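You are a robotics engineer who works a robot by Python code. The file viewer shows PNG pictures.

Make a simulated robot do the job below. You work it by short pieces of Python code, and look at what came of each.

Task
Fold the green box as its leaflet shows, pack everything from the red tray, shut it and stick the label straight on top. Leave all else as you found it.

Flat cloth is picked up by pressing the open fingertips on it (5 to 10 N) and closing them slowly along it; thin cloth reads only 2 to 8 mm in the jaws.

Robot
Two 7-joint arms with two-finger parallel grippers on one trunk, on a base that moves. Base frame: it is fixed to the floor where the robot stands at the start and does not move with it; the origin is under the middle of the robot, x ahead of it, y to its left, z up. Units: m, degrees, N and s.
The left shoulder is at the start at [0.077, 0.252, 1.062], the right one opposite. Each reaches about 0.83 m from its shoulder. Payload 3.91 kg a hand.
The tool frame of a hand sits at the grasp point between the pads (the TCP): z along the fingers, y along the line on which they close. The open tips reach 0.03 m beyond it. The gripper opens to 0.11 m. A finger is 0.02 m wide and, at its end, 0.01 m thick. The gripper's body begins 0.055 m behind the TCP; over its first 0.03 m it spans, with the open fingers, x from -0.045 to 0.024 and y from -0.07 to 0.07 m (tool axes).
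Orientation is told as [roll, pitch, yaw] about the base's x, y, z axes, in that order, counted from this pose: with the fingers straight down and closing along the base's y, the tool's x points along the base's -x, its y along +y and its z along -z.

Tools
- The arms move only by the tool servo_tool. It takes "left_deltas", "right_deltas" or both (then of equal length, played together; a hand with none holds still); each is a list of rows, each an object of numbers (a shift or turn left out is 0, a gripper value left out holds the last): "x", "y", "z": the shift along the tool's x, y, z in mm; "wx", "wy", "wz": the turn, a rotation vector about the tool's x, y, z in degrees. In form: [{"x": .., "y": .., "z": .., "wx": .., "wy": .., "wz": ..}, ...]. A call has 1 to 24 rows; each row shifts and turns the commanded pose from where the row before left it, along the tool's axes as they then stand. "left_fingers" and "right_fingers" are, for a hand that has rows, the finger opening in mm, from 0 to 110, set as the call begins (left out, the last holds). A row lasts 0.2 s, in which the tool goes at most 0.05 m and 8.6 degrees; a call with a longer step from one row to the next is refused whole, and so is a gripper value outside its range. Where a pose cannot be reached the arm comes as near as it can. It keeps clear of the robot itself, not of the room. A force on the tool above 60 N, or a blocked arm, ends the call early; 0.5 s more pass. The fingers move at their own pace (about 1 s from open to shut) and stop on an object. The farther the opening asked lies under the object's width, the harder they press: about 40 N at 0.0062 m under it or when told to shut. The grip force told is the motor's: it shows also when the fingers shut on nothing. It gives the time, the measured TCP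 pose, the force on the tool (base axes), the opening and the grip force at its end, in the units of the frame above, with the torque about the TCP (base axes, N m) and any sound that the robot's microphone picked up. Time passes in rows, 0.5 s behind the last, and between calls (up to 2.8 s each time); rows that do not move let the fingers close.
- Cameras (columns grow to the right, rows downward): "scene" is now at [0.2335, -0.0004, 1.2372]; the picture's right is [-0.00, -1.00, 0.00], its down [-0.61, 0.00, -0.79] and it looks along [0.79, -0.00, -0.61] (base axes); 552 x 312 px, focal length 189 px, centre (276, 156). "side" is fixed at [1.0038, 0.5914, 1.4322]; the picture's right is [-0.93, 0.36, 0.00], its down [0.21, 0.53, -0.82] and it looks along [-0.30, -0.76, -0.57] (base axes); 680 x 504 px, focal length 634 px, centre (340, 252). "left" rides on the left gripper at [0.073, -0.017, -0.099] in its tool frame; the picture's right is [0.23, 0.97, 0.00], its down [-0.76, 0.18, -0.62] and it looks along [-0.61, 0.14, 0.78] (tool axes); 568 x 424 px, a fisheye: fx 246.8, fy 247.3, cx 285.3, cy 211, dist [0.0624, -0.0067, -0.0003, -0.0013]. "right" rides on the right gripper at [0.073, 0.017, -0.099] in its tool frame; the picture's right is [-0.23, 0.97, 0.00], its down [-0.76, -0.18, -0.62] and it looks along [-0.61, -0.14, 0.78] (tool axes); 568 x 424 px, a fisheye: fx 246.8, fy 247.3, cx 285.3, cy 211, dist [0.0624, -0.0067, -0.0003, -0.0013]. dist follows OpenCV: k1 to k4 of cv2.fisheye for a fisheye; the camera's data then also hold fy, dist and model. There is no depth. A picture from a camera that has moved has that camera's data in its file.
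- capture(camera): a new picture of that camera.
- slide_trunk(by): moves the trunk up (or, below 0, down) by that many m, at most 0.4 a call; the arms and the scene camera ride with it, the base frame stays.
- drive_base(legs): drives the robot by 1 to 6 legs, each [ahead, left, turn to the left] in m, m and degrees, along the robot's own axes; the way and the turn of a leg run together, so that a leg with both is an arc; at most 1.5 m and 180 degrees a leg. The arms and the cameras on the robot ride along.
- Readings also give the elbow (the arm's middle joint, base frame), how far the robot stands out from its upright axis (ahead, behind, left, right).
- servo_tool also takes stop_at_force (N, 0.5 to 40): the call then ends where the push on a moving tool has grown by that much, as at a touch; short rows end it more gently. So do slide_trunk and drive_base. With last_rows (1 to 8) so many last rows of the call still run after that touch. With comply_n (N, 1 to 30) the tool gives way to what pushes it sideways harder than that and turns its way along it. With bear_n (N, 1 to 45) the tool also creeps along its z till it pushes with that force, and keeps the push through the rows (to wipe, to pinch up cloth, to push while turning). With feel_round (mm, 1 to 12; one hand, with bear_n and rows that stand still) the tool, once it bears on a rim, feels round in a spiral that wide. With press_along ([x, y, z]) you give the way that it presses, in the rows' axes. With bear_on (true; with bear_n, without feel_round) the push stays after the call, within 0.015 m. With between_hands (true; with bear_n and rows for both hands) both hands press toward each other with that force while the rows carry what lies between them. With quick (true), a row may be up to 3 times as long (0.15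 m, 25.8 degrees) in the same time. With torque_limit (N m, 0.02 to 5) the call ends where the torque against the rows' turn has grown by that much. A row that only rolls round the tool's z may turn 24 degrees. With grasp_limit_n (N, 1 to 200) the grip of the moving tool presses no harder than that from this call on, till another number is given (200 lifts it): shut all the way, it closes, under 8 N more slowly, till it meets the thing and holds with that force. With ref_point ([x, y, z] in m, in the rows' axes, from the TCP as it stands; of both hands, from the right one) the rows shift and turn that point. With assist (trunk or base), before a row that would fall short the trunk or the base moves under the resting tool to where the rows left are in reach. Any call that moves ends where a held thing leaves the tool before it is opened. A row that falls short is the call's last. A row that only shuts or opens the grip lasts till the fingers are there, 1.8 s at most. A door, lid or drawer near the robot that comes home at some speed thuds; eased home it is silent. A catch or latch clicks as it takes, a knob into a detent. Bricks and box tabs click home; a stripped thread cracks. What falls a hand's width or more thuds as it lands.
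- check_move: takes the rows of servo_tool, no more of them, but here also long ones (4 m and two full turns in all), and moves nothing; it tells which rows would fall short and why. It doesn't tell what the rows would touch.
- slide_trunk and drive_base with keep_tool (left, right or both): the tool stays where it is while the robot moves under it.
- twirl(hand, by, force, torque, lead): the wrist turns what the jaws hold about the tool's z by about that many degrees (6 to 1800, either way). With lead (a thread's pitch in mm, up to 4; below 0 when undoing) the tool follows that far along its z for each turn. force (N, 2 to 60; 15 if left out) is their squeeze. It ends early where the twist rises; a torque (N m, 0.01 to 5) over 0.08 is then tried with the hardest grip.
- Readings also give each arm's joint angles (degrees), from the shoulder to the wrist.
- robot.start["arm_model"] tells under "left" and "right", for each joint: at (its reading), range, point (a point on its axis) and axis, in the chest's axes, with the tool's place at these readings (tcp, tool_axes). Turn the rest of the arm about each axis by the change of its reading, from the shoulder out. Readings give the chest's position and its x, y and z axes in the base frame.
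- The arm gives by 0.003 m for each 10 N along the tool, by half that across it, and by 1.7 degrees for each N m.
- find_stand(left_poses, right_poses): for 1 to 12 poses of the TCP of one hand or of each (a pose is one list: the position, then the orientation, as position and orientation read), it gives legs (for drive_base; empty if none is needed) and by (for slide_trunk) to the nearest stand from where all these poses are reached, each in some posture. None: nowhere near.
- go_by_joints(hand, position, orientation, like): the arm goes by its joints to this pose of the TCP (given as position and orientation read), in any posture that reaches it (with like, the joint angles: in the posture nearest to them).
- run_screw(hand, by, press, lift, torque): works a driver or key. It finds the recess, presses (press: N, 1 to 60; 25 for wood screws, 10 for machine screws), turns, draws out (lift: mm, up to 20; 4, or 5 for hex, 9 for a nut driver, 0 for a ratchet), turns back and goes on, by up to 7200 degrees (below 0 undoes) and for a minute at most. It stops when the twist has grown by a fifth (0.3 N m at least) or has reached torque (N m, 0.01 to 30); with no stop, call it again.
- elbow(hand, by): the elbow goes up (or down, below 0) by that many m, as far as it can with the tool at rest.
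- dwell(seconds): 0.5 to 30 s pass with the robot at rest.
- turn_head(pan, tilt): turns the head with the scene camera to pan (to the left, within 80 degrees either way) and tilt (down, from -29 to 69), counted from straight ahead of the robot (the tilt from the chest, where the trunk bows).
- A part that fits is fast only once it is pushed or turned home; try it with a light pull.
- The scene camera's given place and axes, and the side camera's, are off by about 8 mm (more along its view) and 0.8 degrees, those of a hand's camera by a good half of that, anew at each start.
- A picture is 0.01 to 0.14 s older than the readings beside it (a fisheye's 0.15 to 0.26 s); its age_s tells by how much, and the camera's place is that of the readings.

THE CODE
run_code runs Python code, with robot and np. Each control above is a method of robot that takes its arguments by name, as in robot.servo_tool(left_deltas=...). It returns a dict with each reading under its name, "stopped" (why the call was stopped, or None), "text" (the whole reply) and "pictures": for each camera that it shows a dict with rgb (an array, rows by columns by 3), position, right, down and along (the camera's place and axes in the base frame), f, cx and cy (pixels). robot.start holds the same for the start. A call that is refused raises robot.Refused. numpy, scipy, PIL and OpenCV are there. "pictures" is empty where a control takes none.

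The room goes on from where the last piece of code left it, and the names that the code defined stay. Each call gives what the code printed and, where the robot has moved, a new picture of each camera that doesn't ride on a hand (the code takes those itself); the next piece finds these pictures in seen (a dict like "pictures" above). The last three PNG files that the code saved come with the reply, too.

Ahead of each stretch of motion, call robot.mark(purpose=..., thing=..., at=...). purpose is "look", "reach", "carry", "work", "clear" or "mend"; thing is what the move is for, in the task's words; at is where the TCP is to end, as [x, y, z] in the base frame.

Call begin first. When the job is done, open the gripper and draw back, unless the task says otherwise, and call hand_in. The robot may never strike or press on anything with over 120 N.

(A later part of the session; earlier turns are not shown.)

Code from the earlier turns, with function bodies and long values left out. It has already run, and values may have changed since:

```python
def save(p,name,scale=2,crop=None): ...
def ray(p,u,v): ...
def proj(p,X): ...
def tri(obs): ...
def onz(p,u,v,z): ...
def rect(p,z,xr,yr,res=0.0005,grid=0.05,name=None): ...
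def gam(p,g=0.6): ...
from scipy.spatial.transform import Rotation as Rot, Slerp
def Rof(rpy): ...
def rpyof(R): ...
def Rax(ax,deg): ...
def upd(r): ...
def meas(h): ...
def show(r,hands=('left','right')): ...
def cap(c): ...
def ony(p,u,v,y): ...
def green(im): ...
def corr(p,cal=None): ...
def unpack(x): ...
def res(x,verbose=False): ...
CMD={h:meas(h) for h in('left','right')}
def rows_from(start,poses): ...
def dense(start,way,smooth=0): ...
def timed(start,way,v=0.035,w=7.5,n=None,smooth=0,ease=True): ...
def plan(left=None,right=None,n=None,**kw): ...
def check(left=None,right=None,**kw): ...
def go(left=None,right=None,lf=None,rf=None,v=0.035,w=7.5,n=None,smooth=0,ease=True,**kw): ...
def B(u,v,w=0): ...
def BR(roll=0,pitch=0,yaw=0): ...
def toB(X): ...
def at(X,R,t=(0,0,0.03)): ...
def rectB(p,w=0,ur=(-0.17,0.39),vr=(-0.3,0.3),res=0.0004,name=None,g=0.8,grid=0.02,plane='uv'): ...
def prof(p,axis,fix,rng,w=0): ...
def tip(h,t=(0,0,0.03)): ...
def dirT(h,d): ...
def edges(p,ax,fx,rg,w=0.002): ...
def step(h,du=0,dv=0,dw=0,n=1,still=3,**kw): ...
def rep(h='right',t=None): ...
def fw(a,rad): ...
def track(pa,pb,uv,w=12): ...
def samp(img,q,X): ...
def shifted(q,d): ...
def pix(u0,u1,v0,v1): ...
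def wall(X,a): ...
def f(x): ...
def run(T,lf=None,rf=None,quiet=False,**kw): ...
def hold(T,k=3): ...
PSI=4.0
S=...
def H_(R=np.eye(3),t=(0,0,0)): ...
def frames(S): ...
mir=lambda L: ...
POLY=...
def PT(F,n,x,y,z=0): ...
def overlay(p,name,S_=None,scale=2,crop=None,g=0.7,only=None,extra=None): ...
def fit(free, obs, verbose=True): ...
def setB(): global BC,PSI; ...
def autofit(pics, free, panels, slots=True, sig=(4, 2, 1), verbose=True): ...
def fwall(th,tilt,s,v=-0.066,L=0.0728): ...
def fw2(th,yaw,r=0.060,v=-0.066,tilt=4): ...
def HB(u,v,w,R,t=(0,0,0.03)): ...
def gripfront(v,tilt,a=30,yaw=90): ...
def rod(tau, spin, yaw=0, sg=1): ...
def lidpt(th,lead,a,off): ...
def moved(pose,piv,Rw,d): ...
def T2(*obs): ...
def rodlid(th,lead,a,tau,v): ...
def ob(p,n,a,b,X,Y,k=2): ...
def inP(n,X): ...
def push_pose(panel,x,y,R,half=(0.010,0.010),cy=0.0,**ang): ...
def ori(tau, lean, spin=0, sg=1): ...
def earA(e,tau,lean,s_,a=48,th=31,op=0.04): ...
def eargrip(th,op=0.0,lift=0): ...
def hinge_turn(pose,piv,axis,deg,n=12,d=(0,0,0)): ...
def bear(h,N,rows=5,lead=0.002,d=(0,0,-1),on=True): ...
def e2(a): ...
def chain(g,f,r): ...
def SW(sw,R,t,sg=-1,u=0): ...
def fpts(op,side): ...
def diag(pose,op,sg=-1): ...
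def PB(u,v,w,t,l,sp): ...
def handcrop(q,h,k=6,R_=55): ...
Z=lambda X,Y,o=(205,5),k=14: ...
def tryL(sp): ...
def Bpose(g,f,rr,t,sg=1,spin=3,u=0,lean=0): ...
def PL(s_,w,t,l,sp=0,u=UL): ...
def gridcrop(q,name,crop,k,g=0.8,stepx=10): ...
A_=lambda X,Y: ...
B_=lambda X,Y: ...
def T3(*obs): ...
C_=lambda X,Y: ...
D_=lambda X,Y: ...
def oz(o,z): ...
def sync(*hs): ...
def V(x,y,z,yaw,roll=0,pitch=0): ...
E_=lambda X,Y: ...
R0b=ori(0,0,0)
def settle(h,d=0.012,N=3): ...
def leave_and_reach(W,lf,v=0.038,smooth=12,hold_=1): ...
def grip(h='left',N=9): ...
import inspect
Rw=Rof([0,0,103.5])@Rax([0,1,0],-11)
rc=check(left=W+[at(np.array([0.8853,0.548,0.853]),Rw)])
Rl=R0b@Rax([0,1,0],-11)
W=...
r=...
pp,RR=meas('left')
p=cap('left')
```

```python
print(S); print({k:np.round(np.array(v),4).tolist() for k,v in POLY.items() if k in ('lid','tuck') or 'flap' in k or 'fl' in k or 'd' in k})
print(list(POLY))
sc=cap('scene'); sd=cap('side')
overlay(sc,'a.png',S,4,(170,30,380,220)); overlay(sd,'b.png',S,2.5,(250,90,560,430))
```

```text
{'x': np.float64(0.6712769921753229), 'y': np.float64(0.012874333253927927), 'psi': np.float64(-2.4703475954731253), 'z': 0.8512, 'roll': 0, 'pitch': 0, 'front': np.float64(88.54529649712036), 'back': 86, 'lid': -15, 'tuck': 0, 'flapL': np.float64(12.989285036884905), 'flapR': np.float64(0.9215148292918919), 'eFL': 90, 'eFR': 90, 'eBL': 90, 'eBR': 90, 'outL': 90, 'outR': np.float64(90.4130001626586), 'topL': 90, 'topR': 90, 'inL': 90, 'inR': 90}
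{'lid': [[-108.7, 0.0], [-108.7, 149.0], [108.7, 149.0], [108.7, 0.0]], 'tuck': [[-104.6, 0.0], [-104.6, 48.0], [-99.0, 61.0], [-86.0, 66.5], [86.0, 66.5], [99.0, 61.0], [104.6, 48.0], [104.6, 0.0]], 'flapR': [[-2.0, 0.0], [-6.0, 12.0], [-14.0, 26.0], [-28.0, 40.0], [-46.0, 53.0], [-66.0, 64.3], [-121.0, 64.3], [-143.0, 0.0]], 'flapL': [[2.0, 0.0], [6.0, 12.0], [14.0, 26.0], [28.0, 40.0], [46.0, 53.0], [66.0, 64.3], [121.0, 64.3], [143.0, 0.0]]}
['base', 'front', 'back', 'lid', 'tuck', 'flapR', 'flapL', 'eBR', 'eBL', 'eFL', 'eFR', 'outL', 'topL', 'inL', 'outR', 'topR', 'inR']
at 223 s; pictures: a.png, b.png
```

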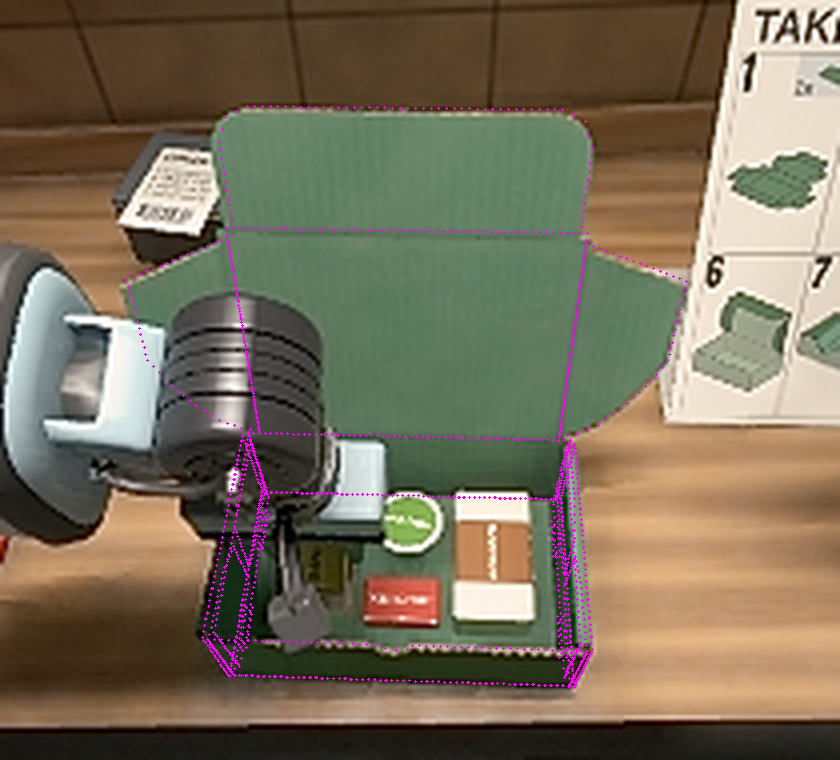

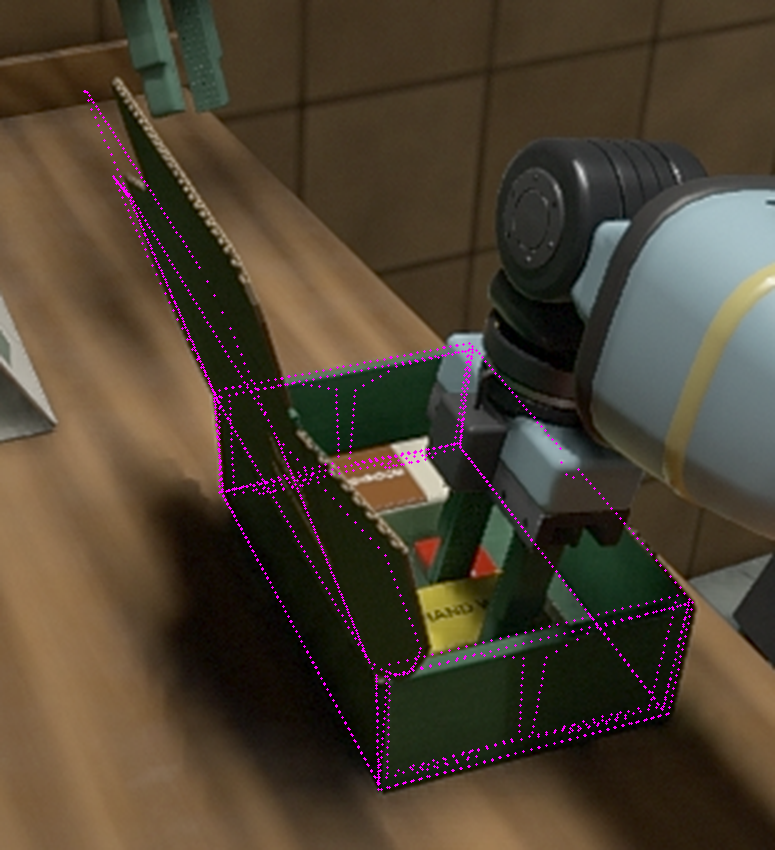

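```python
def o2(p,n,a,b,X,Y,k,org): return (p,n,a,b,org[0]+X/k,org[1]+Y/k)
A=(4,(170,30)); Bq=(2.5,(250,90))
obs=[o2(sd,'flapL',121,64.3,408,549,*Bq),o2(sd,'flapL',143,0,298,433,*Bq),o2(sd,'flapR',-121,64.3,127,176,*Bq),o2(sd,'tuck',92,65,118,79,*Bq),
     o2(sc,'flapL',121,64.3,122,288,*A),o2(sc,'flapR',-121,64.3,686,284,*A),o2(sc,'tuck',0,66.5,403,111,*A),o2(sc,'tuck',0,0,406,232,*A)]
fit(['lid','tuck','flapL','flapR'],obs)
overlay(sc,'a.png',S,4,(170,30,380,220),only=['lid','tuck','flapL','flapR']); overlay(sd,'b.png',S,2.5,(250,90,560,430),only=['lid','tuck','flapL','flapR','back'])
F=frames(S)
for n,a,b in [('lid',0,0),('lid',0,149),('tuck',0,66.5),('flapL',121,64.3),('flapL',66,64.3),('flapR',-121,64.3)]: print(n,a,b,(toB(PT(F,n,a,b))*1000).round(1),PT(F,n,a,b).round(3))
```

```text
{'lid': np.float64(-11.5678), 'tuck': np.float64(2.6974), 'flapL': np.float64(14.1636), 'flapR': np.float64(0.5562)} res [-0.6 -0.9 -0.8 -1.9 -0.9 -1.6 -0.6 -1.   0.3 -0.1  0.7  0.5 -0.1  1.4 -0.3  1.1]
lid 0 0 [81.4  0.  72.4] [0.753 0.009 0.923]
lid 0 149 [121.3   0.  216. ] [0.793 0.008 1.067]
tuck 0 66.5 [136.2   0.  280.8] [0.807 0.007 1.132]
flapL 121 64.3 [ 98.7 171.  193.2] [0.777 0.18  1.044]
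flapL 66 64.3 [ 83.9 171.  140.2] [0.762 0.18  0.991]
flapR -121 64.3 [ 113.2 -173.   189.2] [ 0.777 -0.165  1.04 ]
at 223 s; pictures: a.png, b.png
```

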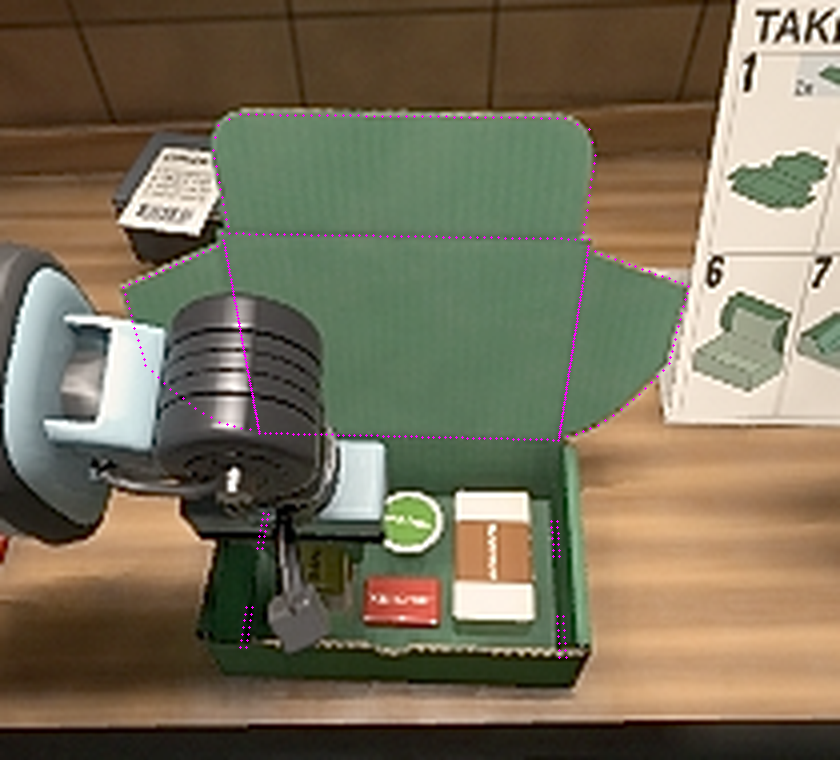

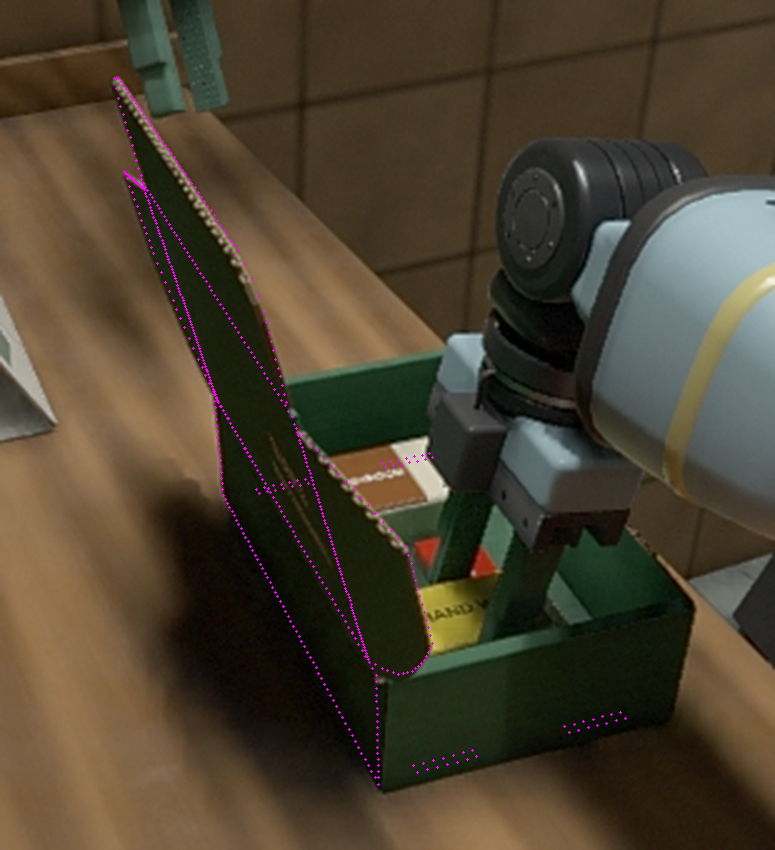

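```python
from matplotlib.path import Path as MPath
```

```text
Traceback (most recent call last):
  File "code135", line 2, in <module>
    from matplotlib.path import Path as MPath
ModuleNotFoundError: No module named 'matplotlib'
at 223 s; pictures: none, as the robot has not moved
```

```python
def boxpts(x0,x1,y0,y1,z0,z1,st=5):
    g=lambda a,b: np.linspace(a,b,max(2,int(np.ceil((b-a)/st))+1))
    X,Y,Z=np.meshgrid(g(x0,x1),g(y0,y1),g(z0,z1),indexing='ij'); P_=np.c_[X.ravel(),Y.ravel(),Z.ravel()]
    m=(np.isclose(P_[:,0],x0)|np.isclose(P_[:,0],x1)|np.isclose(P_[:,1],y0)|np.isclose(P_[:,1],y1)|np.isclose(P_[:,2],z0)|np.isclose(P_[:,2],z1))
    return P_[m]
def cylpts(r,z0,z1,st=6): return np.array([(r*np.cos(a),r*np.sin(a),z) for a in np.linspace(0,2*np.pi,36,endpoint=False) for z in np.arange(z0,z1+.1,st)])
_body=np.vstack([boxpts(-24,24,-70,70,-85,-55),boxpts(-27,27,-62,62,-118,-85),boxpts(-45,-24,-32,32,-118,-55),cylpts(38,-175,-118),cylpts(52,-270,-175,10)])
def finger(op,side):
    a,b=(op/2,op/2+10),(op/2,op/2+15)
    P_=np.vstack([boxpts(-10,10,*a,10,30,2.5),boxpts(-10,10,*b,-55,10,2.5)]); P_[:,1]*=side; return P_
def parts(h,op):
    cy=-17 if h=='left' else 17
    return {'f+':finger(op,1),'f-':finger(op,-1),'body':_body,'cam':boxpts(58,105,cy-22,cy+22,-135,-88,6)}
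def pdist(F,n,Xmm):
    L=(Xmm-F[n][:3,3])@F[n][:3,:3]; poly=np.array(POLY[n],float); xy=L[:,:2]
    d=np.full(len(L),1e9); ins=np.zeros(len(L),bool)
    for a,b in zip(poly,np.roll(poly,-1,0)):
        e=b-a; t=np.clip((xy-a)@e/(e@e),0,1); d=np.minimum(d,np.linalg.norm(xy-a-t[:,None]*e,axis=1))
        if a[1]!=b[1]: ins^=((a[1]>xy[:,1])!=(b[1]>xy[:,1]))&(xy[:,0]<a[0]+(xy[:,1]-a[1])*e[0]/e[1])
    d[ins]=0; return np.hypot(d,L[:,2])
def leafd(X):
    a=np.array([812,850.]);b=np.array([960,1130.]);e=b-a;xz=X[:,[0,2]];t=np.clip((xz-a)@e/(e@e),0,1)
    return np.hypot(np.linalg.norm(xz-a-t[:,None]*e,axis=1),np.maximum(0,X[:,1]+190))
PAN=['lid','tuck','flapL','flapR','topL','topR','outL','outR','front']
def clr(h,pose,op,S_,lim=15,pans=PAN):
    F=frames({**S,**S_}); out={}
    for k,P_ in parts(h,op).items():
        X=pose[0]*1000+P_@pose[1].T
        for n in pans:
            d=pdist(F,n,X).min()
            if d<lim: out[k+':'+n]=round(float(d),1)
        if h=='right' and leafd(X).min()<lim+20: out[k+':leaf']=round(float(leafd(X).min()),1)
    return out
def SA(al,**k): return dict(lid=180-S['back']-al,**k)
def straddle(h,al,phi,Rq,op=56,s0=100,q0=46,gap=1.5,off=0,ht=1.2,tuck=60):
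    sg=1 if h=='left' else -1; fl='flapL' if sg>0 else 'flapR'
    F=frames({**S,**SA(al),fl:phi}); nl=F['lid'][:3,2]; sl=F['lid'][:3,1]; nf=F[fl][:3,2]; qf=F[fl][:3,1]; O=F[fl][:3,3]
    A=finger(op,sg)@Rq.T; Bk=finger(op,-sg)@Rq.T
    At=A[finger(op,sg)[:,2]>9.9]; Bt=Bk[finger(op,-sg)[:,2]>9.9]
    def sup(P_,d): x=P_@d; w=np.exp((x-x.max())/0.7); c=(w[:,None]*P_).sum(0)/w.sum(); return c+d*(x.max()-c@d)
    a=sup(At,nf); b=sup(Bt,nl)
    p1=O+sl*s0+qf*q0-nf*(ht+off)-a
    g=-(p1+b-O)@nl-ht; q=q0
    if g<gap: q=q0-(gap-g)/(qf@nl); p1=p1+qf*(q-q0); g=gap
    return (p1/1000,Rq),q,g,((p1+b-O)@sl,(p1+b-O)@(Rax([0,0,1],PSI)@[0,sg,0]))
for o in [(39,16,45),(39,16,55),(35,5,50),(45,10,50)]:
    print(o); Rq=ori(*o,1)
    for al,phi in [(105,14),(105,40),(105,65),(105,96),(85,93),(65,93),(45,92),(30,90)]:
        ps,q,g,rb=straddle('left',al,phi,Rq)
        print('  ',al,phi,'q',round(q,1),'gap',round(g,1),np.round(rb),clr('left',ps,56,SA(al,flapL=phi,flapR=phi,tuck=60)))
```

```text
(39, 16, 45)
   105 14 q 46 gap 37.0 [132.  11.] {'f+:flapL': 1.2}
   105 40 q 46 gap 16.4 [135.   7.] {'f+:flapL': 1.2}
   105 65 q 43.6 gap 1.5 [133.  -6.] {'f+:flapL': 1.2, 'f-:lid': 2.7, 'f-:tuck': 8.7, 'f-:flapL': 3.0}
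   105 96 q 37.2 gap 1.5 [132. -27.] {'f+:flapL': 1.2, 'f-:lid': 2.7, 'f-:tuck': 3.2, 'f-:flapL': 12.3}
   85 93 q 43.1 gap 1.5 [110. -31.] {'f+:flapL': 1.2, 'f-:lid': 2.7}
   65 93 q 43.5 gap 1.5 [ 92. -31.] {'f+:flapL': 1.2, 'f-:lid': 2.7}
   45 92 q 37.4 gap 1.5 [ 67. -24.] {'f+:flapL': 1.2, 'f-:lid': 2.7}
   30 90 q 26.0 gap 1.5 [ 53. -20.] {'f+:flapL': 1.2, 'f+:topL': 13.5, 'f+:outL': 13.5, 'f-:lid': 2.7}
(39, 16, 55)
   105 14 q 46 gap 45.1 [124.  16.] {'f+:flapL': 1.2}
   105 40 q 46 gap 24.3 [130.  14.] {'f+:flapL': 1.2}
   105 65 q 46 gap 7.3 [128.   0.] {'f+:flapL': 1.2, 'f-:lid': 8.5, 'f-:flapL': 8.6}
   105 96 q 43.7 gap 1.5 [127. -22.] {'f+:flapL': 1.2, 'f-:lid': 2.7, 'f-:tuck': 3.2, 'f-:flapL': 6.8}
   85 93 q 46 gap 3.1 [103. -25.] {'f+:flapL': 1.2, 'f-:lid': 4.3, 'f-:flapL': 14.5}
   65 93 q 45.4 gap 1.5 [ 81. -23.] {'f+:flapL': 1.2, 'f-:lid': 2.7, 'f-:flapL': 12.0}
   45 92 q 34.0 gap 1.5 [ 57. -14.] {'f+:flapL': 1.2, 'f-:lid': 2.7, 'f-:flapL': 10.8}
   30 90 q 21.0 gap 1.5 [ 47. -12.] {'f+:lid': 14.2, 'f+:flapL': 1.2, 'f-:lid': 2.7, 'f-:flapL': 10.2}
(35, 5, 50)
   105 14 q 46 gap 37.4 [134.   8.] {'f+:flapL': 1.2}
   105 40 q 46 gap 12.3 [145.  12.] {'f+:flapL': 1.2}
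   105 65 q 39.1 gap 1.5 [143.  -3.] {'f+:flapL': 1.2, 'f-:lid': 2.4, 'f-:tuck': 5.2, 'f-:flapL': 3.4}
   105 96 q 33.1 gap 1.5 [142. -22.] {'f+:flapL': 1.2, 'f-:lid': 1.9, 'f-:tuck': 1.9, 'f-:flapL': 13.1}
   85 93 q 43.2 gap 1.5 [116. -28.] {'f+:flapL': 1.2, 'f-:lid': 2.7, 'f-:tuck': 8.9, 'f-:flapL': 11.5}
   65 93 q 44.8 gap 1.5 [ 96. -30.] {'f+:flapL': 1.2, 'f-:lid': 2.7}
   45 92 q 40.7 gap 1.5 [ 76. -26.] {'f+:flapL': 1.2, 'f-:lid': 2.7}
   30 90 q 31.7 gap 1.5 [ 57. -18.] {'f+:flapL': 1.2, 'f+:topL': 11.4, 'f+:outL': 11.4, 'f-:lid': 2.7, 'f-:flapL': 14.1}
(45, 10, 50)
   105 14 q 46 gap 38.5 [137.  16.] {'f+:flapL': 1.2}
   105 40 q 46 gap 16.2 [143.  17.] {'f+:flapL': 1.2}
   105 65 q 43.7 gap 1.5 [141.   3.] {'f+:flapL': 1.2, 'f-:lid': 3.3, 'f-:tuck': 10.0, 'f-:flapL': 3.3}
   105 96 q 36.5 gap 1.5 [140. -18.] {'f+:flapL': 1.2, 'f-:lid': 2.2, 'f-:tuck': 2.2, 'f-:flapL': 8.6}
   85 93 q 45.5 gap 1.5 [115. -24.] {'f+:flapL': 1.2, 'f-:lid': 2.7, 'f-:tuck': 14.0, 'f-:flapL': 9.3}
   65 93 q 46 gap 2.8 [ 95. -25.] {'f+:flapL': 1.2, 'f-:lid': 4.0}
   45 92 q 41.5 gap 1.5 [ 68. -18.] {'f+:flapL': 1.2, 'f-:lid': 2.7, 'f-:flapL': 11.5}
   30 90 q 30.5 gap 1.5 [ 54. -14.] {'f+:flapL': 1.2, 'f+:topL': 8.6, 'f+:outL': 8.6, 'f-:lid': 2.7, 'f-:flapL': 11.2}
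at 223 s; pictures: none, as the robot has not moved
```

```python
AL=180-S['back']-S['lid']
def tpinch(al,th,xt=82,rr=37,gam_=12):
    F=frames({**S,**SA(al),'tuck':th}); T_=F['tuck']; ex,ey=T_[:3,0],T_[:3,1]; g=np.radians(gam_)
    z=-ex*np.cos(g)-ey*np.sin(g); x=ey*np.cos(g)-ex*np.sin(g); Rq=np.c_[x,np.cross(z,x),z]
    return at(PT(F,'tuck',xt,rr),Rq)
for th in (3,30,60,90,110,122):
    print(th,clr('right',tpinch(AL,th),3,SA(AL,tuck=th),lim=25))
RL=ori(39,16,45,1); RR_=ori(39,16,45,-1)
pre=tpinch(AL,S['tuck'],xt=135,rr=48); inn=tpinch(AL,S['tuck'])
WR=[HB(95,-215,262,Slerp([0,1],Rot.from_matrix([CMD['right'][1],pre[1]]))(0.7).as_matrix()),pre]
stL,q_,g_,_=straddle('left',AL,S['flapL'],RL,s0=92,off=10)
print(toB(stL[0]+RL@[0,0,.03])*1000)
WL=[HB(5,63,108,Rl),HB(25,175,135,ori(18,0,25,1)),HB(85,222,155,ori(35,12,42,1)),HB(138,195,158,RL),stL]
def pathclr(h,T_,op,Sf,lim=12):
    for i,ps in enumerate(T_):
        c=clr(h,ps,op,Sf(i) if callable(Sf) else Sf,lim)
        if c: print('  ',h,i,(toB(ps[0]+ps[1]@[0,0,.03])*1000).round(),c)
T=plan(left=WL,right=WR,v=0.036,smooth=12); print(len(T['left']))
pathclr('left',T['left'],56,{},20); pathclr('right',T['right'],40,{},20)
check(left=WL+[straddle('left',AL,96,RL,s0=92)[0]]); check(right=WR+[inn]+[tpinch(AL,t) for t in (30,60,90,122)])
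```

```text
3 {'f+:tuck': 1.5, 'f-:tuck': 1.5}
30 {'f+:tuck': 1.5, 'f-:tuck': 1.5}
60 {'f+:tuck': 1.5, 'f-:tuck': 1.5, 'body:flapR': 24.1}
90 {'f+:tuck': 1.5, 'f-:tuck': 1.5, 'body:flapR': 10.1}
110 {'f+:tuck': 1.5, 'f-:lid': 21.6, 'f-:tuck': 1.5, 'f-:flapR': 24.4, 'body:flapR': 1.5}
122 {'f+:lid': 23.9, 'f+:tuck': 1.5, 'f-:lid': 17.0, 'f-:tuck': 1.5, 'f-:flapR': 18.5, 'body:flapR': 0.6}
[141.4969 136.4453 159.0162]
15
   left 0 [ 6. 63. 54.] {'f+:topL': 8.0, 'f+:outL': 14.6}
   left 1 [ 5. 63. 88.] {'f+:topL': 18.3}
   left 8 [ 52. 196. 144.] {'f-:flapL': 5.5}
   left 9 [ 66. 207. 148.] {'f-:flapL': 7.7}
   left 10 [ 81. 217. 153.] {'f-:flapL': 19.5}
   left 13 [140. 153. 159.] {'f+:flapL': 14.5}
   left 14 [141. 136. 159.] {'f+:flapL': 11.2}
every row is in reach
every row is in reach
at 223 s; pictures: scene, side
```

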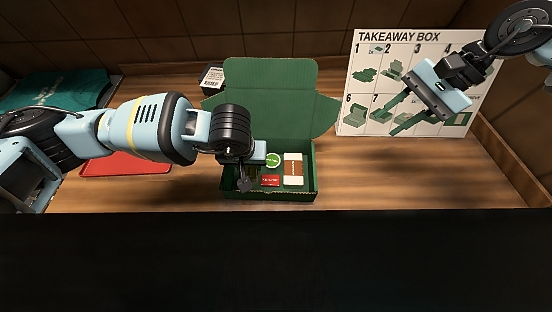

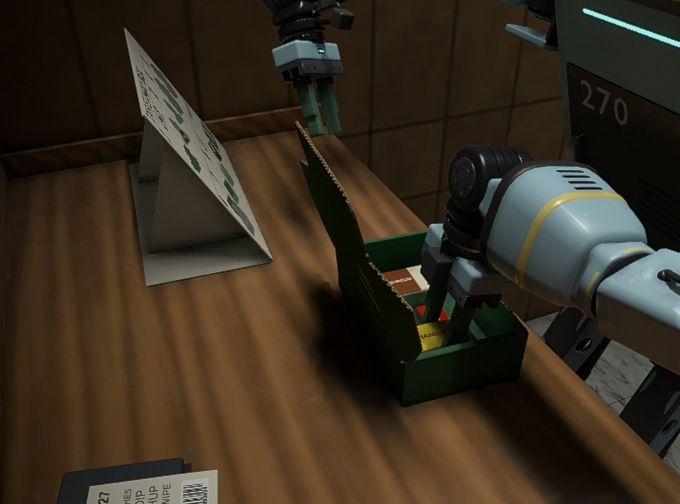

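```python
for g_,xt,rr in [(20,84,36),(25,84,36),(30,84,36),(25,84,40)]:
    print(g_,xt,rr,[clr('right',tpinch(AL,th,xt,rr,g_),3,SA(AL,tuck=th),lim=22) for th in (110,122)])
TP=dict(xt=84,rr=37,gam_=25)
pre=tpinch(AL,S['tuck'],xt=128,rr=58,gam_=25); inn=tpinch(AL,S['tuck'],**TP)
WR=[HB(95,-205,262,Slerp([0,1],Rot.from_matrix([CMD['right'][1],pre[1]]))(0.7).as_matrix()),pre]
WL=[HB(5,63,108,Rl),HB(15,185,135,ori(18,0,25,1)),HB(80,236,155,ori(35,12,42,1)),HB(142,200,158,RL),stL]
T=plan(left=WL,right=WR,v=0.036,smooth=12); print(len(T['left']))
pathclr('left',T['left'],56,{},20); pathclr('right',T['right'],40,{},20)
check(right=WR+[inn]+[tpinch(AL,t,**TP) for t in (30,60,90,122)])
check(left=WL,right=WR)
```

```text
20 84 36 [{'f+:tuck': 1.5, 'f-:lid': 21.1, 'f-:tuck': 1.5, 'body:flapR': 11.7}, {'f+:tuck': 1.5, 'f-:lid': 16.5, 'f-:tuck': 1.5, 'f-:flapR': 19.8, 'body:flapR': 1.0}]
25 84 36 [{'f+:tuck': 1.5, 'f-:lid': 21.4, 'f-:tuck': 1.5, 'body:flapR': 19.0}, {'f+:tuck': 1.5, 'f-:lid': 16.7, 'f-:tuck': 1.5, 'f-:flapR': 21.4, 'body:flapR': 4.8}]
30 84 36 [{'f+:tuck': 1.5, 'f-:lid': 21.8, 'f-:tuck': 1.5}, {'f+:tuck': 1.5, 'f-:lid': 17.1, 'f-:tuck': 1.5, 'body:flapR': 11.3}]
25 84 40 [{'f+:tuck': 1.5, 'f-:tuck': 1.5}, {'f+:tuck': 1.5, 'f-:lid': 20.1, 'f-:tuck': 1.5, 'body:flapR': 8.3}]
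15
   left 0 [ 6. 63. 55.] {'f+:topL': 8.0, 'f+:outL': 14.6}
   left 1 [ 5. 63. 90.] {'f+:topL': 19.5}
   left 8 [ 48. 211. 145.] {'f-:flapL': 19.0}
   left 13 [142. 154. 159.] {'f+:flapL': 15.7}
   left 14 [141. 136. 159.] {'f+:flapL': 11.2}
every row is in reach
every row is in reach
at 223 s; pictures: scene, side
```

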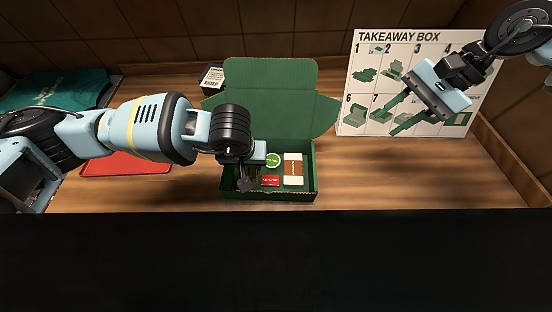

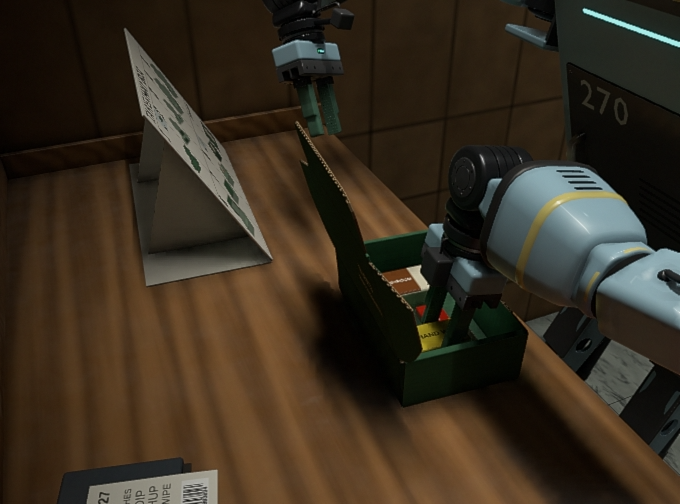

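```python
TP=dict(xt=83,rr=38,gam_=27)
pre=tpinch(AL,S['tuck'],xt=126,rr=60,gam_=27)
WR=[HB(95,-205,262,Slerp([0,1],Rot.from_matrix([CMD['right'][1],pre[1]]))(0.7).as_matrix()),pre]
rc=check(left=WL,right=WR)
if 'every row' in rc['text']:
    robot.mark(purpose='reach',thing="the lid's tuck and left dust flap",at=list(np.round(pre[0],3)))
    TL=plan(left=WL,v=0.036,smooth=12)['left']; TL=[CMD['left']]*2+TL
    TR=plan(right=WR,n=len(TL),smooth=12)['right']
    r=run({'left':TL,'right':TR},lf=56,rf=36)
    pl=cap('left'); pr=cap('right')
    overlay(pr,'a.png',S,1.6,only=['lid','tuck','flapL','flapR']); overlay(pl,'b.png',S,1.6,only=['lid','tuck','flapL','flapR'])
```

```text
every row is in reach
  err left [ 1.5 -1.1 -0.3] [ 0.4 -0.  -0.4]
  err right [ 3.5 -0.3  0.2] [0.1 0.  0.3]
t 226.4 stopped: None
  left [0.8273, 0.1606, 1.0321] [-16.9, 38.2, 42.0] F [1.0, -0.4, -0.2] T [0.02, -0.01, -0.01] open 0.0565 0.0 q [92.4, 34.8, -68.4, 71.1, -65.8, 88.3, -97.0] elb [0.6006, 0.4212, 1.147]
  right [0.8058, -0.146, 1.1389] [-26.9, 60.4, -115.9] F [-0.7, 0.5, -0.7] T [0.0, 0.03, 0.02] open 0.0358 0.1 q [115.5, 49.0, -99.2, 88.0, -23.9, 58.1, -62.2] elb [0.5601, -0.4834, 1.2378]
  >> left joints allow a turn about the tool's z of: [70.0, -300.0]
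  >> right joints allow a turn about the tool's z of: [260.0, -130.0]
  >> stops so far: 1, the hardest at 61 N
at 226 s; pictures: scene, side, a.png, b.png
```

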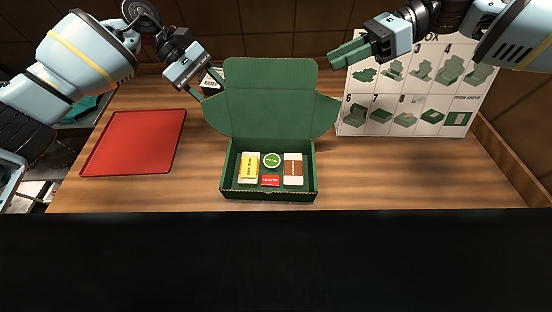

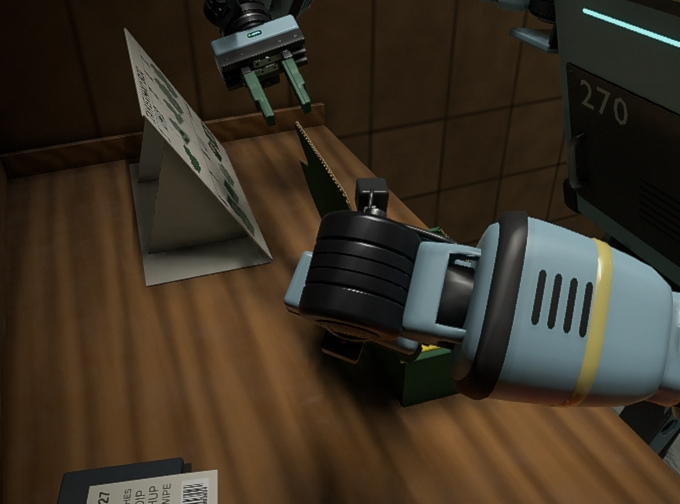

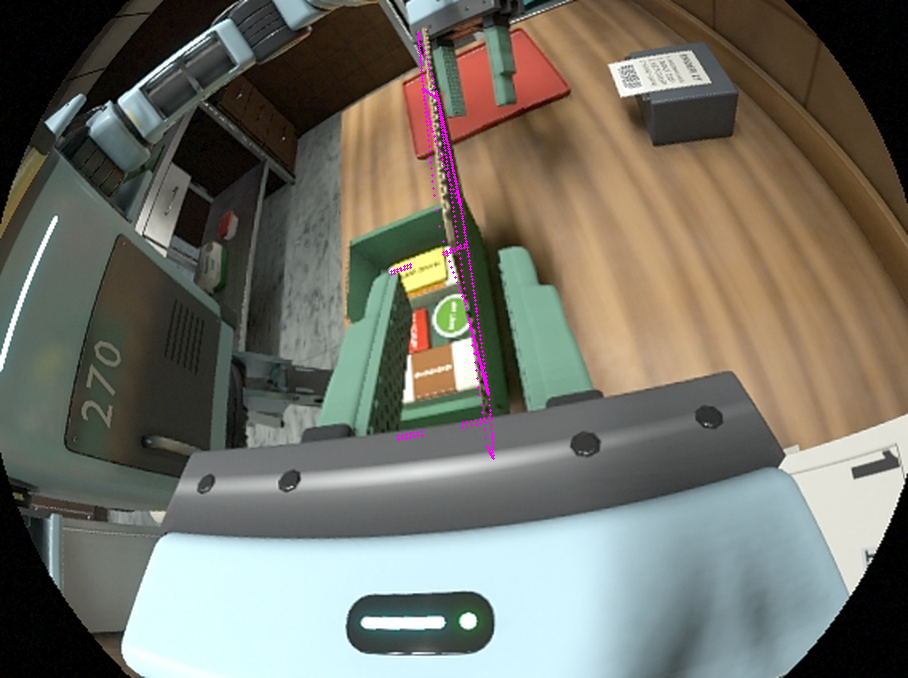

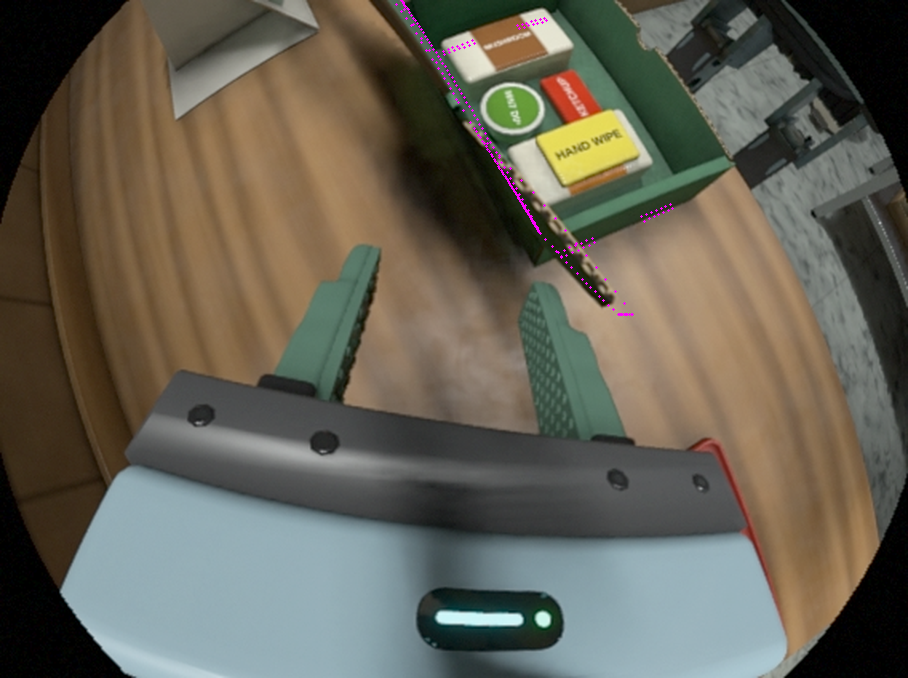

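```python
PRa=pr; PLa=pl
inn=tpinch(AL,S['tuck'],**TP); inn=(inn[0]+np.array([-0.001,0,0]),inn[1])
robot.mark(purpose='reach',thing="the lid's tuck",at=list(np.round(inn[0],3)))
r=go(right=[inn],v=0.02)
if not r['stopped'] and np.linalg.norm(r['right_contact_force'])<4:
    r=grip('right',5)
pr=cap('right'); overlay(pr,'a.png',S,1.6,only=['lid','tuck','flapL','flapR'])
pp,RR=meas('right'); print(inP('tuck',pp+RR@[0,0,.03]))
```

```text
err right [3.1 0.2 0. ] [0.  0.  0.5]
t 227.5 stopped: None
  right [0.8014, -0.1023, 1.1173] [-26.8, 60.3, -115.7] F [-0.3, -0.3, -0.4] T [-0.01, -0.01, 0.01] open 0.0358 0.1 q [115.0, 45.1, -101.3, 90.6, -23.8, 51.1, -62.1] elb [0.5771, -0.4648, 1.235]
  >> right joints allow a turn about the tool's z of: [270.0, -130.0]
  >> stops so far: 1, the hardest at 61 N
t 229.8 stopped: None
  right [0.8009, -0.1019, 1.1175] [-26.7, 60.6, -116.4] F [-0.7, 0.3, 0.1] T [-0.02, 0.07, -0.02] open 0.0018 25.3 q [115.1, 45.4, -101.4, 91.1, -24.0, 50.3, -61.6] elb [0.5732, -0.4686, 1.2319]
  >> right joints allow a turn about the tool's z of: [270.0, -130.0]
  >> stops so far: 1, the hardest at 61 N
[82.3 38.7 -1.7]
at 230 s; pictures: scene, side, a.png
```

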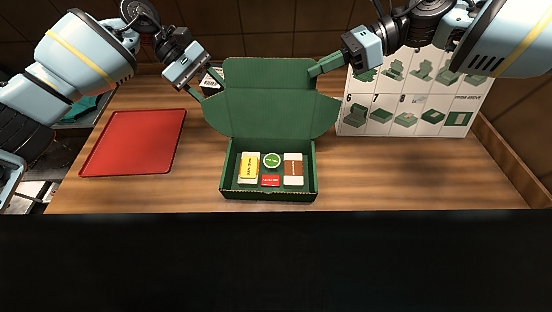

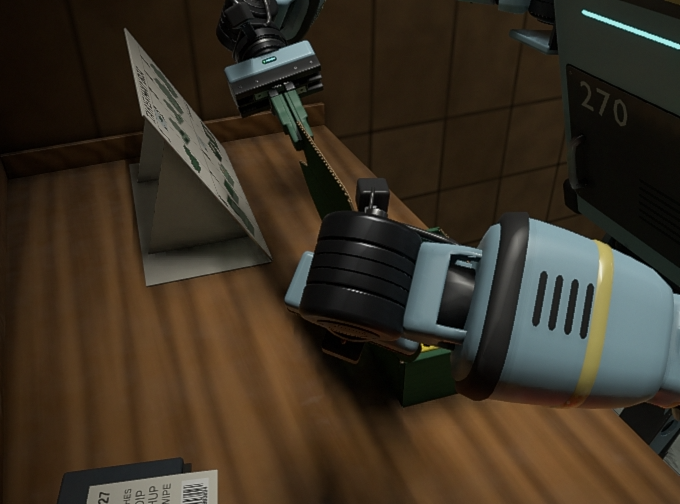

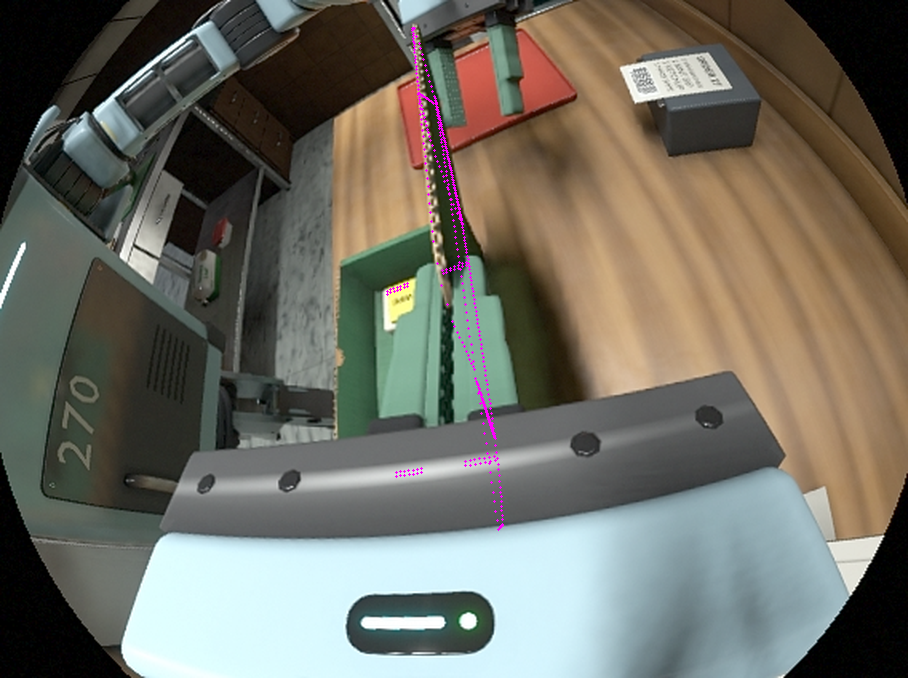

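```python
TP=dict(xt=82.5,rr=38.7,gam_=27)
n=18; wts=np.ones(n); wts[0]=wts[-1]=0.5; f=np.cumsum(wts)/wts.sum()
ths=S['tuck']+(118-S['tuck'])*f
TR=[(lambda a:(a[0]+np.array([-0.001*(1-k),0,0.0015*k]),a[1]))(tpinch(AL,t,**TP)) for t,k in zip(ths,f)]
WLp=[straddle('left',AL,ph,RL,s0=92,q0=45,gap=3)[0] for ph in (14,25,35,45,55,64)]
TL=plan(left=WLp,n=n)['left']
pathclr('right',TR[::3]+[TR[-1]],2,lambda i:SA(AL,tuck=(list(ths[::3])+[ths[-1]])[i]),12)
rc=check(left=TL,right=TR)
if 'every row' in rc['text']:
    robot.mark(purpose='work',thing="the lid's tuck and left dust flap",at=list(np.round(TR[-1][0],3)))
    r=run({'left':TL,'right':TR})
    pl=cap('left'); pr=cap('right'); S2={**S,'tuck':118,'flapL':64}
    overlay(pr,'a.png',S2,1.6,only=['lid','tuck','flapL','flapR']); overlay(pl,'b.png',S2,1.6,only=['lid','tuck','flapL','flapR'])
    sc=cap('scene'); overlay(sc,'c.png',S2,4,(170,30,380,220))
```

```text
right 0 [127. -83. 254.] {'f+:tuck': 0.0, 'f-:tuck': 2.0}
   right 1 [113. -83. 254.] {'f+:tuck': 0.3, 'f-:tuck': 1.7}
   right 2 [101. -83. 250.] {'f+:tuck': 0.8, 'f-:tuck': 1.2}
   right 3 [ 91. -83. 241.] {'f+:tuck': 1.4, 'f-:tuck': 0.6}
   right 4 [ 84. -83. 229.] {'f+:tuck': 2.0, 'f-:tuck': 0.0}
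   right 5 [ 83. -83. 216.] {'f+:tuck': 2.4, 'f-:tuck': 0.4}
   right 6 [ 84. -82. 209.] {'f+:tuck': 2.5, 'f-:tuck': 0.5}
every row is in reach
  err left [7.1 6.6 1.4] [ 0.4 -0.3 -0.5]
  err right [-2.  -1.8 25.3] [ 1.5 24.5  0.4]
t 233.3 stopped: stopped in row 16 (right hand): the held thing left the tool; the commanded pose is now the measured one
  left [0.7906, 0.1511, 1.0464] [-17.2, 38.0, 41.7] F [0.9, 1.4, 0.5] T [0.04, -0.01, -0.04] open 0.0565 0.1 q [91.3, 39.2, -67.6, 83.2, -65.5, 85.6, -90.2] elb [0.582, 0.4415, 1.1456]
  right [0.7347, -0.1011, 1.0825] [84.9, 11.0, -29.6] F [-1.1, -1.6, -1.9] T [-0.23, 0.1, 0.31] open 0.0031 20.6 q [114.0, 58.2, -119.6, 125.9, -76.1, -18.2, -103.2] elb [0.5173, -0.5207, 1.2185]
  >> left joints allow a turn about the tool's z of: [80.0, -300.0]
  >> right joints allow a turn about the tool's z of: [360.0, -70.0]
  >> stops so far: 1, the hardest at 61 N
  >> stopped in row 16 (right hand): the held thing left the tool; the commanded pose is now the measured one
at 233 s; pictures: scene, side, a.png, b.png, c.png
```

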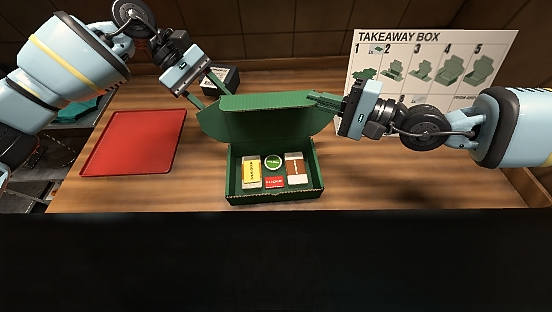

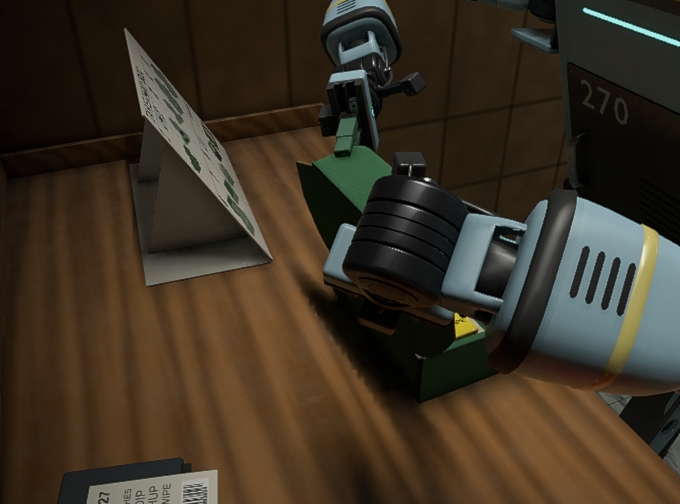

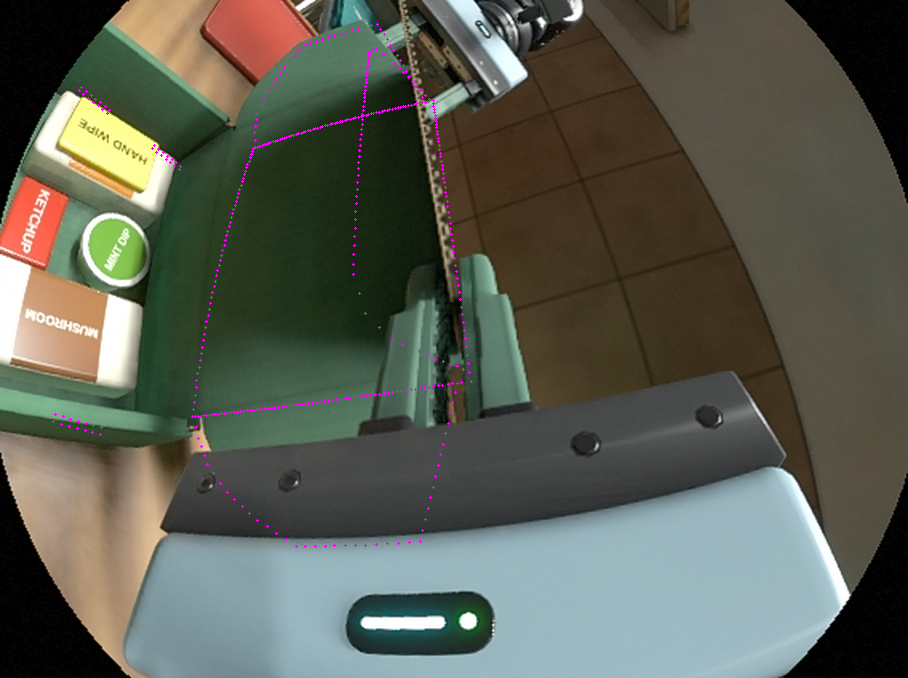

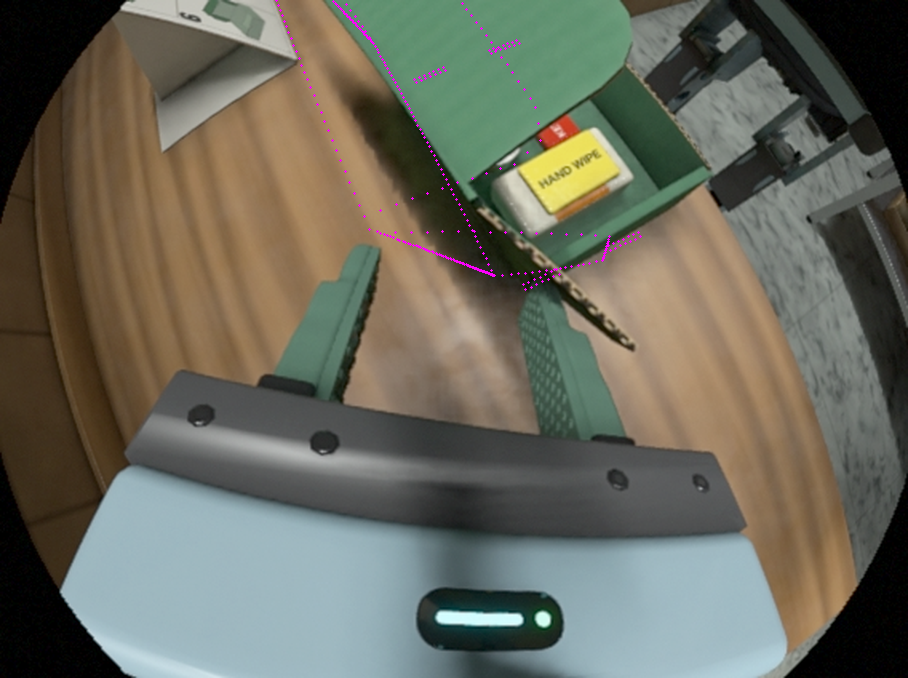

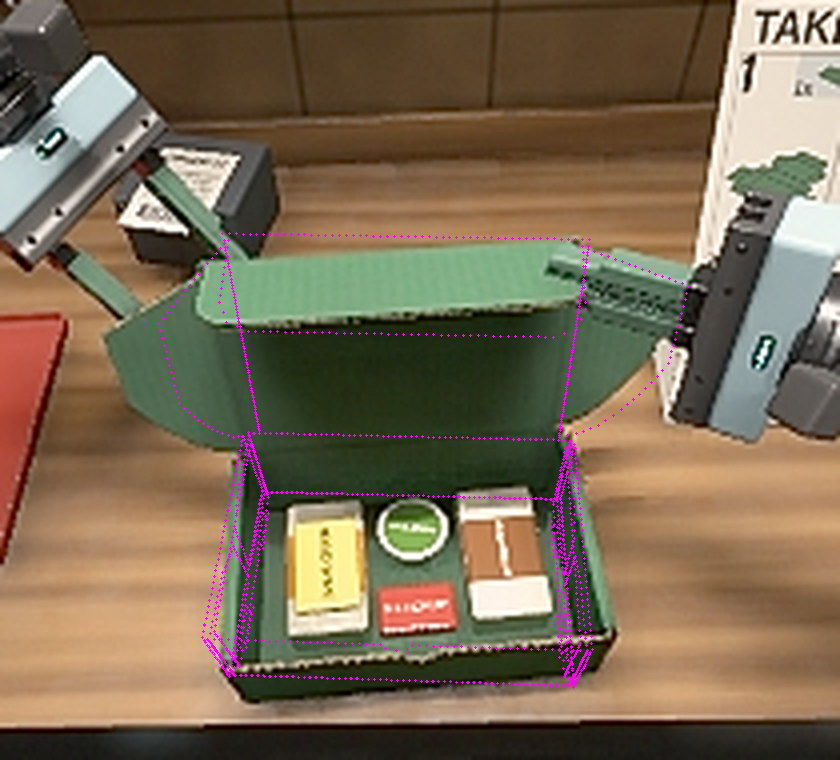

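```python
sc=cap('scene'); sd=cap('side'); pl=cap('left'); pr=cap('right')
gridcrop(gam(sc,0.7),'a.png',(185,80,345,215),6)
gridcrop(gam(sd,0.6),'b.png',(270,120,540,420),3.3)
gridcrop(gam(pl,0.8),'c.png',(190,0,470,240),3.5)
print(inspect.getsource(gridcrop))
```

```text
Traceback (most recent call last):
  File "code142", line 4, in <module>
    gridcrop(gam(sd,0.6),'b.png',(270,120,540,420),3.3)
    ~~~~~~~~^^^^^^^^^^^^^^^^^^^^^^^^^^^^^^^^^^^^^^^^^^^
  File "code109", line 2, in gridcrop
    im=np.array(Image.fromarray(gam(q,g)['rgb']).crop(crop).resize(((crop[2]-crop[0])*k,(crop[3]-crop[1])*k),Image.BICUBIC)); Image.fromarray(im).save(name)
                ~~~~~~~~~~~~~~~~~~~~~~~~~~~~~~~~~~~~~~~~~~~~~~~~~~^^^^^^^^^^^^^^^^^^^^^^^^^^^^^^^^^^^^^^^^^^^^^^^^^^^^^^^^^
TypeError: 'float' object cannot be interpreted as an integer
at 233 s; pictures: a.png
```

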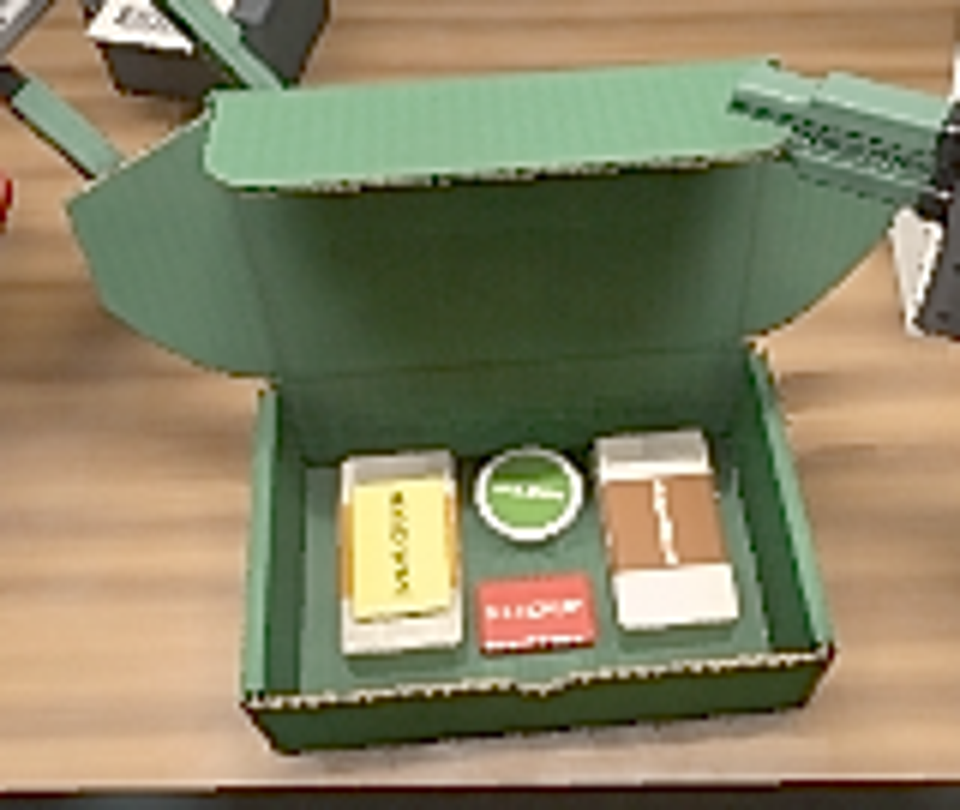

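```python
gridcrop(sd,'a.png',(270,120,540,420),3)
gridcrop(pl,'b.png',(190,0,470,240),4)
gridcrop(pr,'c.png',(0,0,320,300),3)
```

```text
at 233 s; pictures: a.png, b.png, c.png
```

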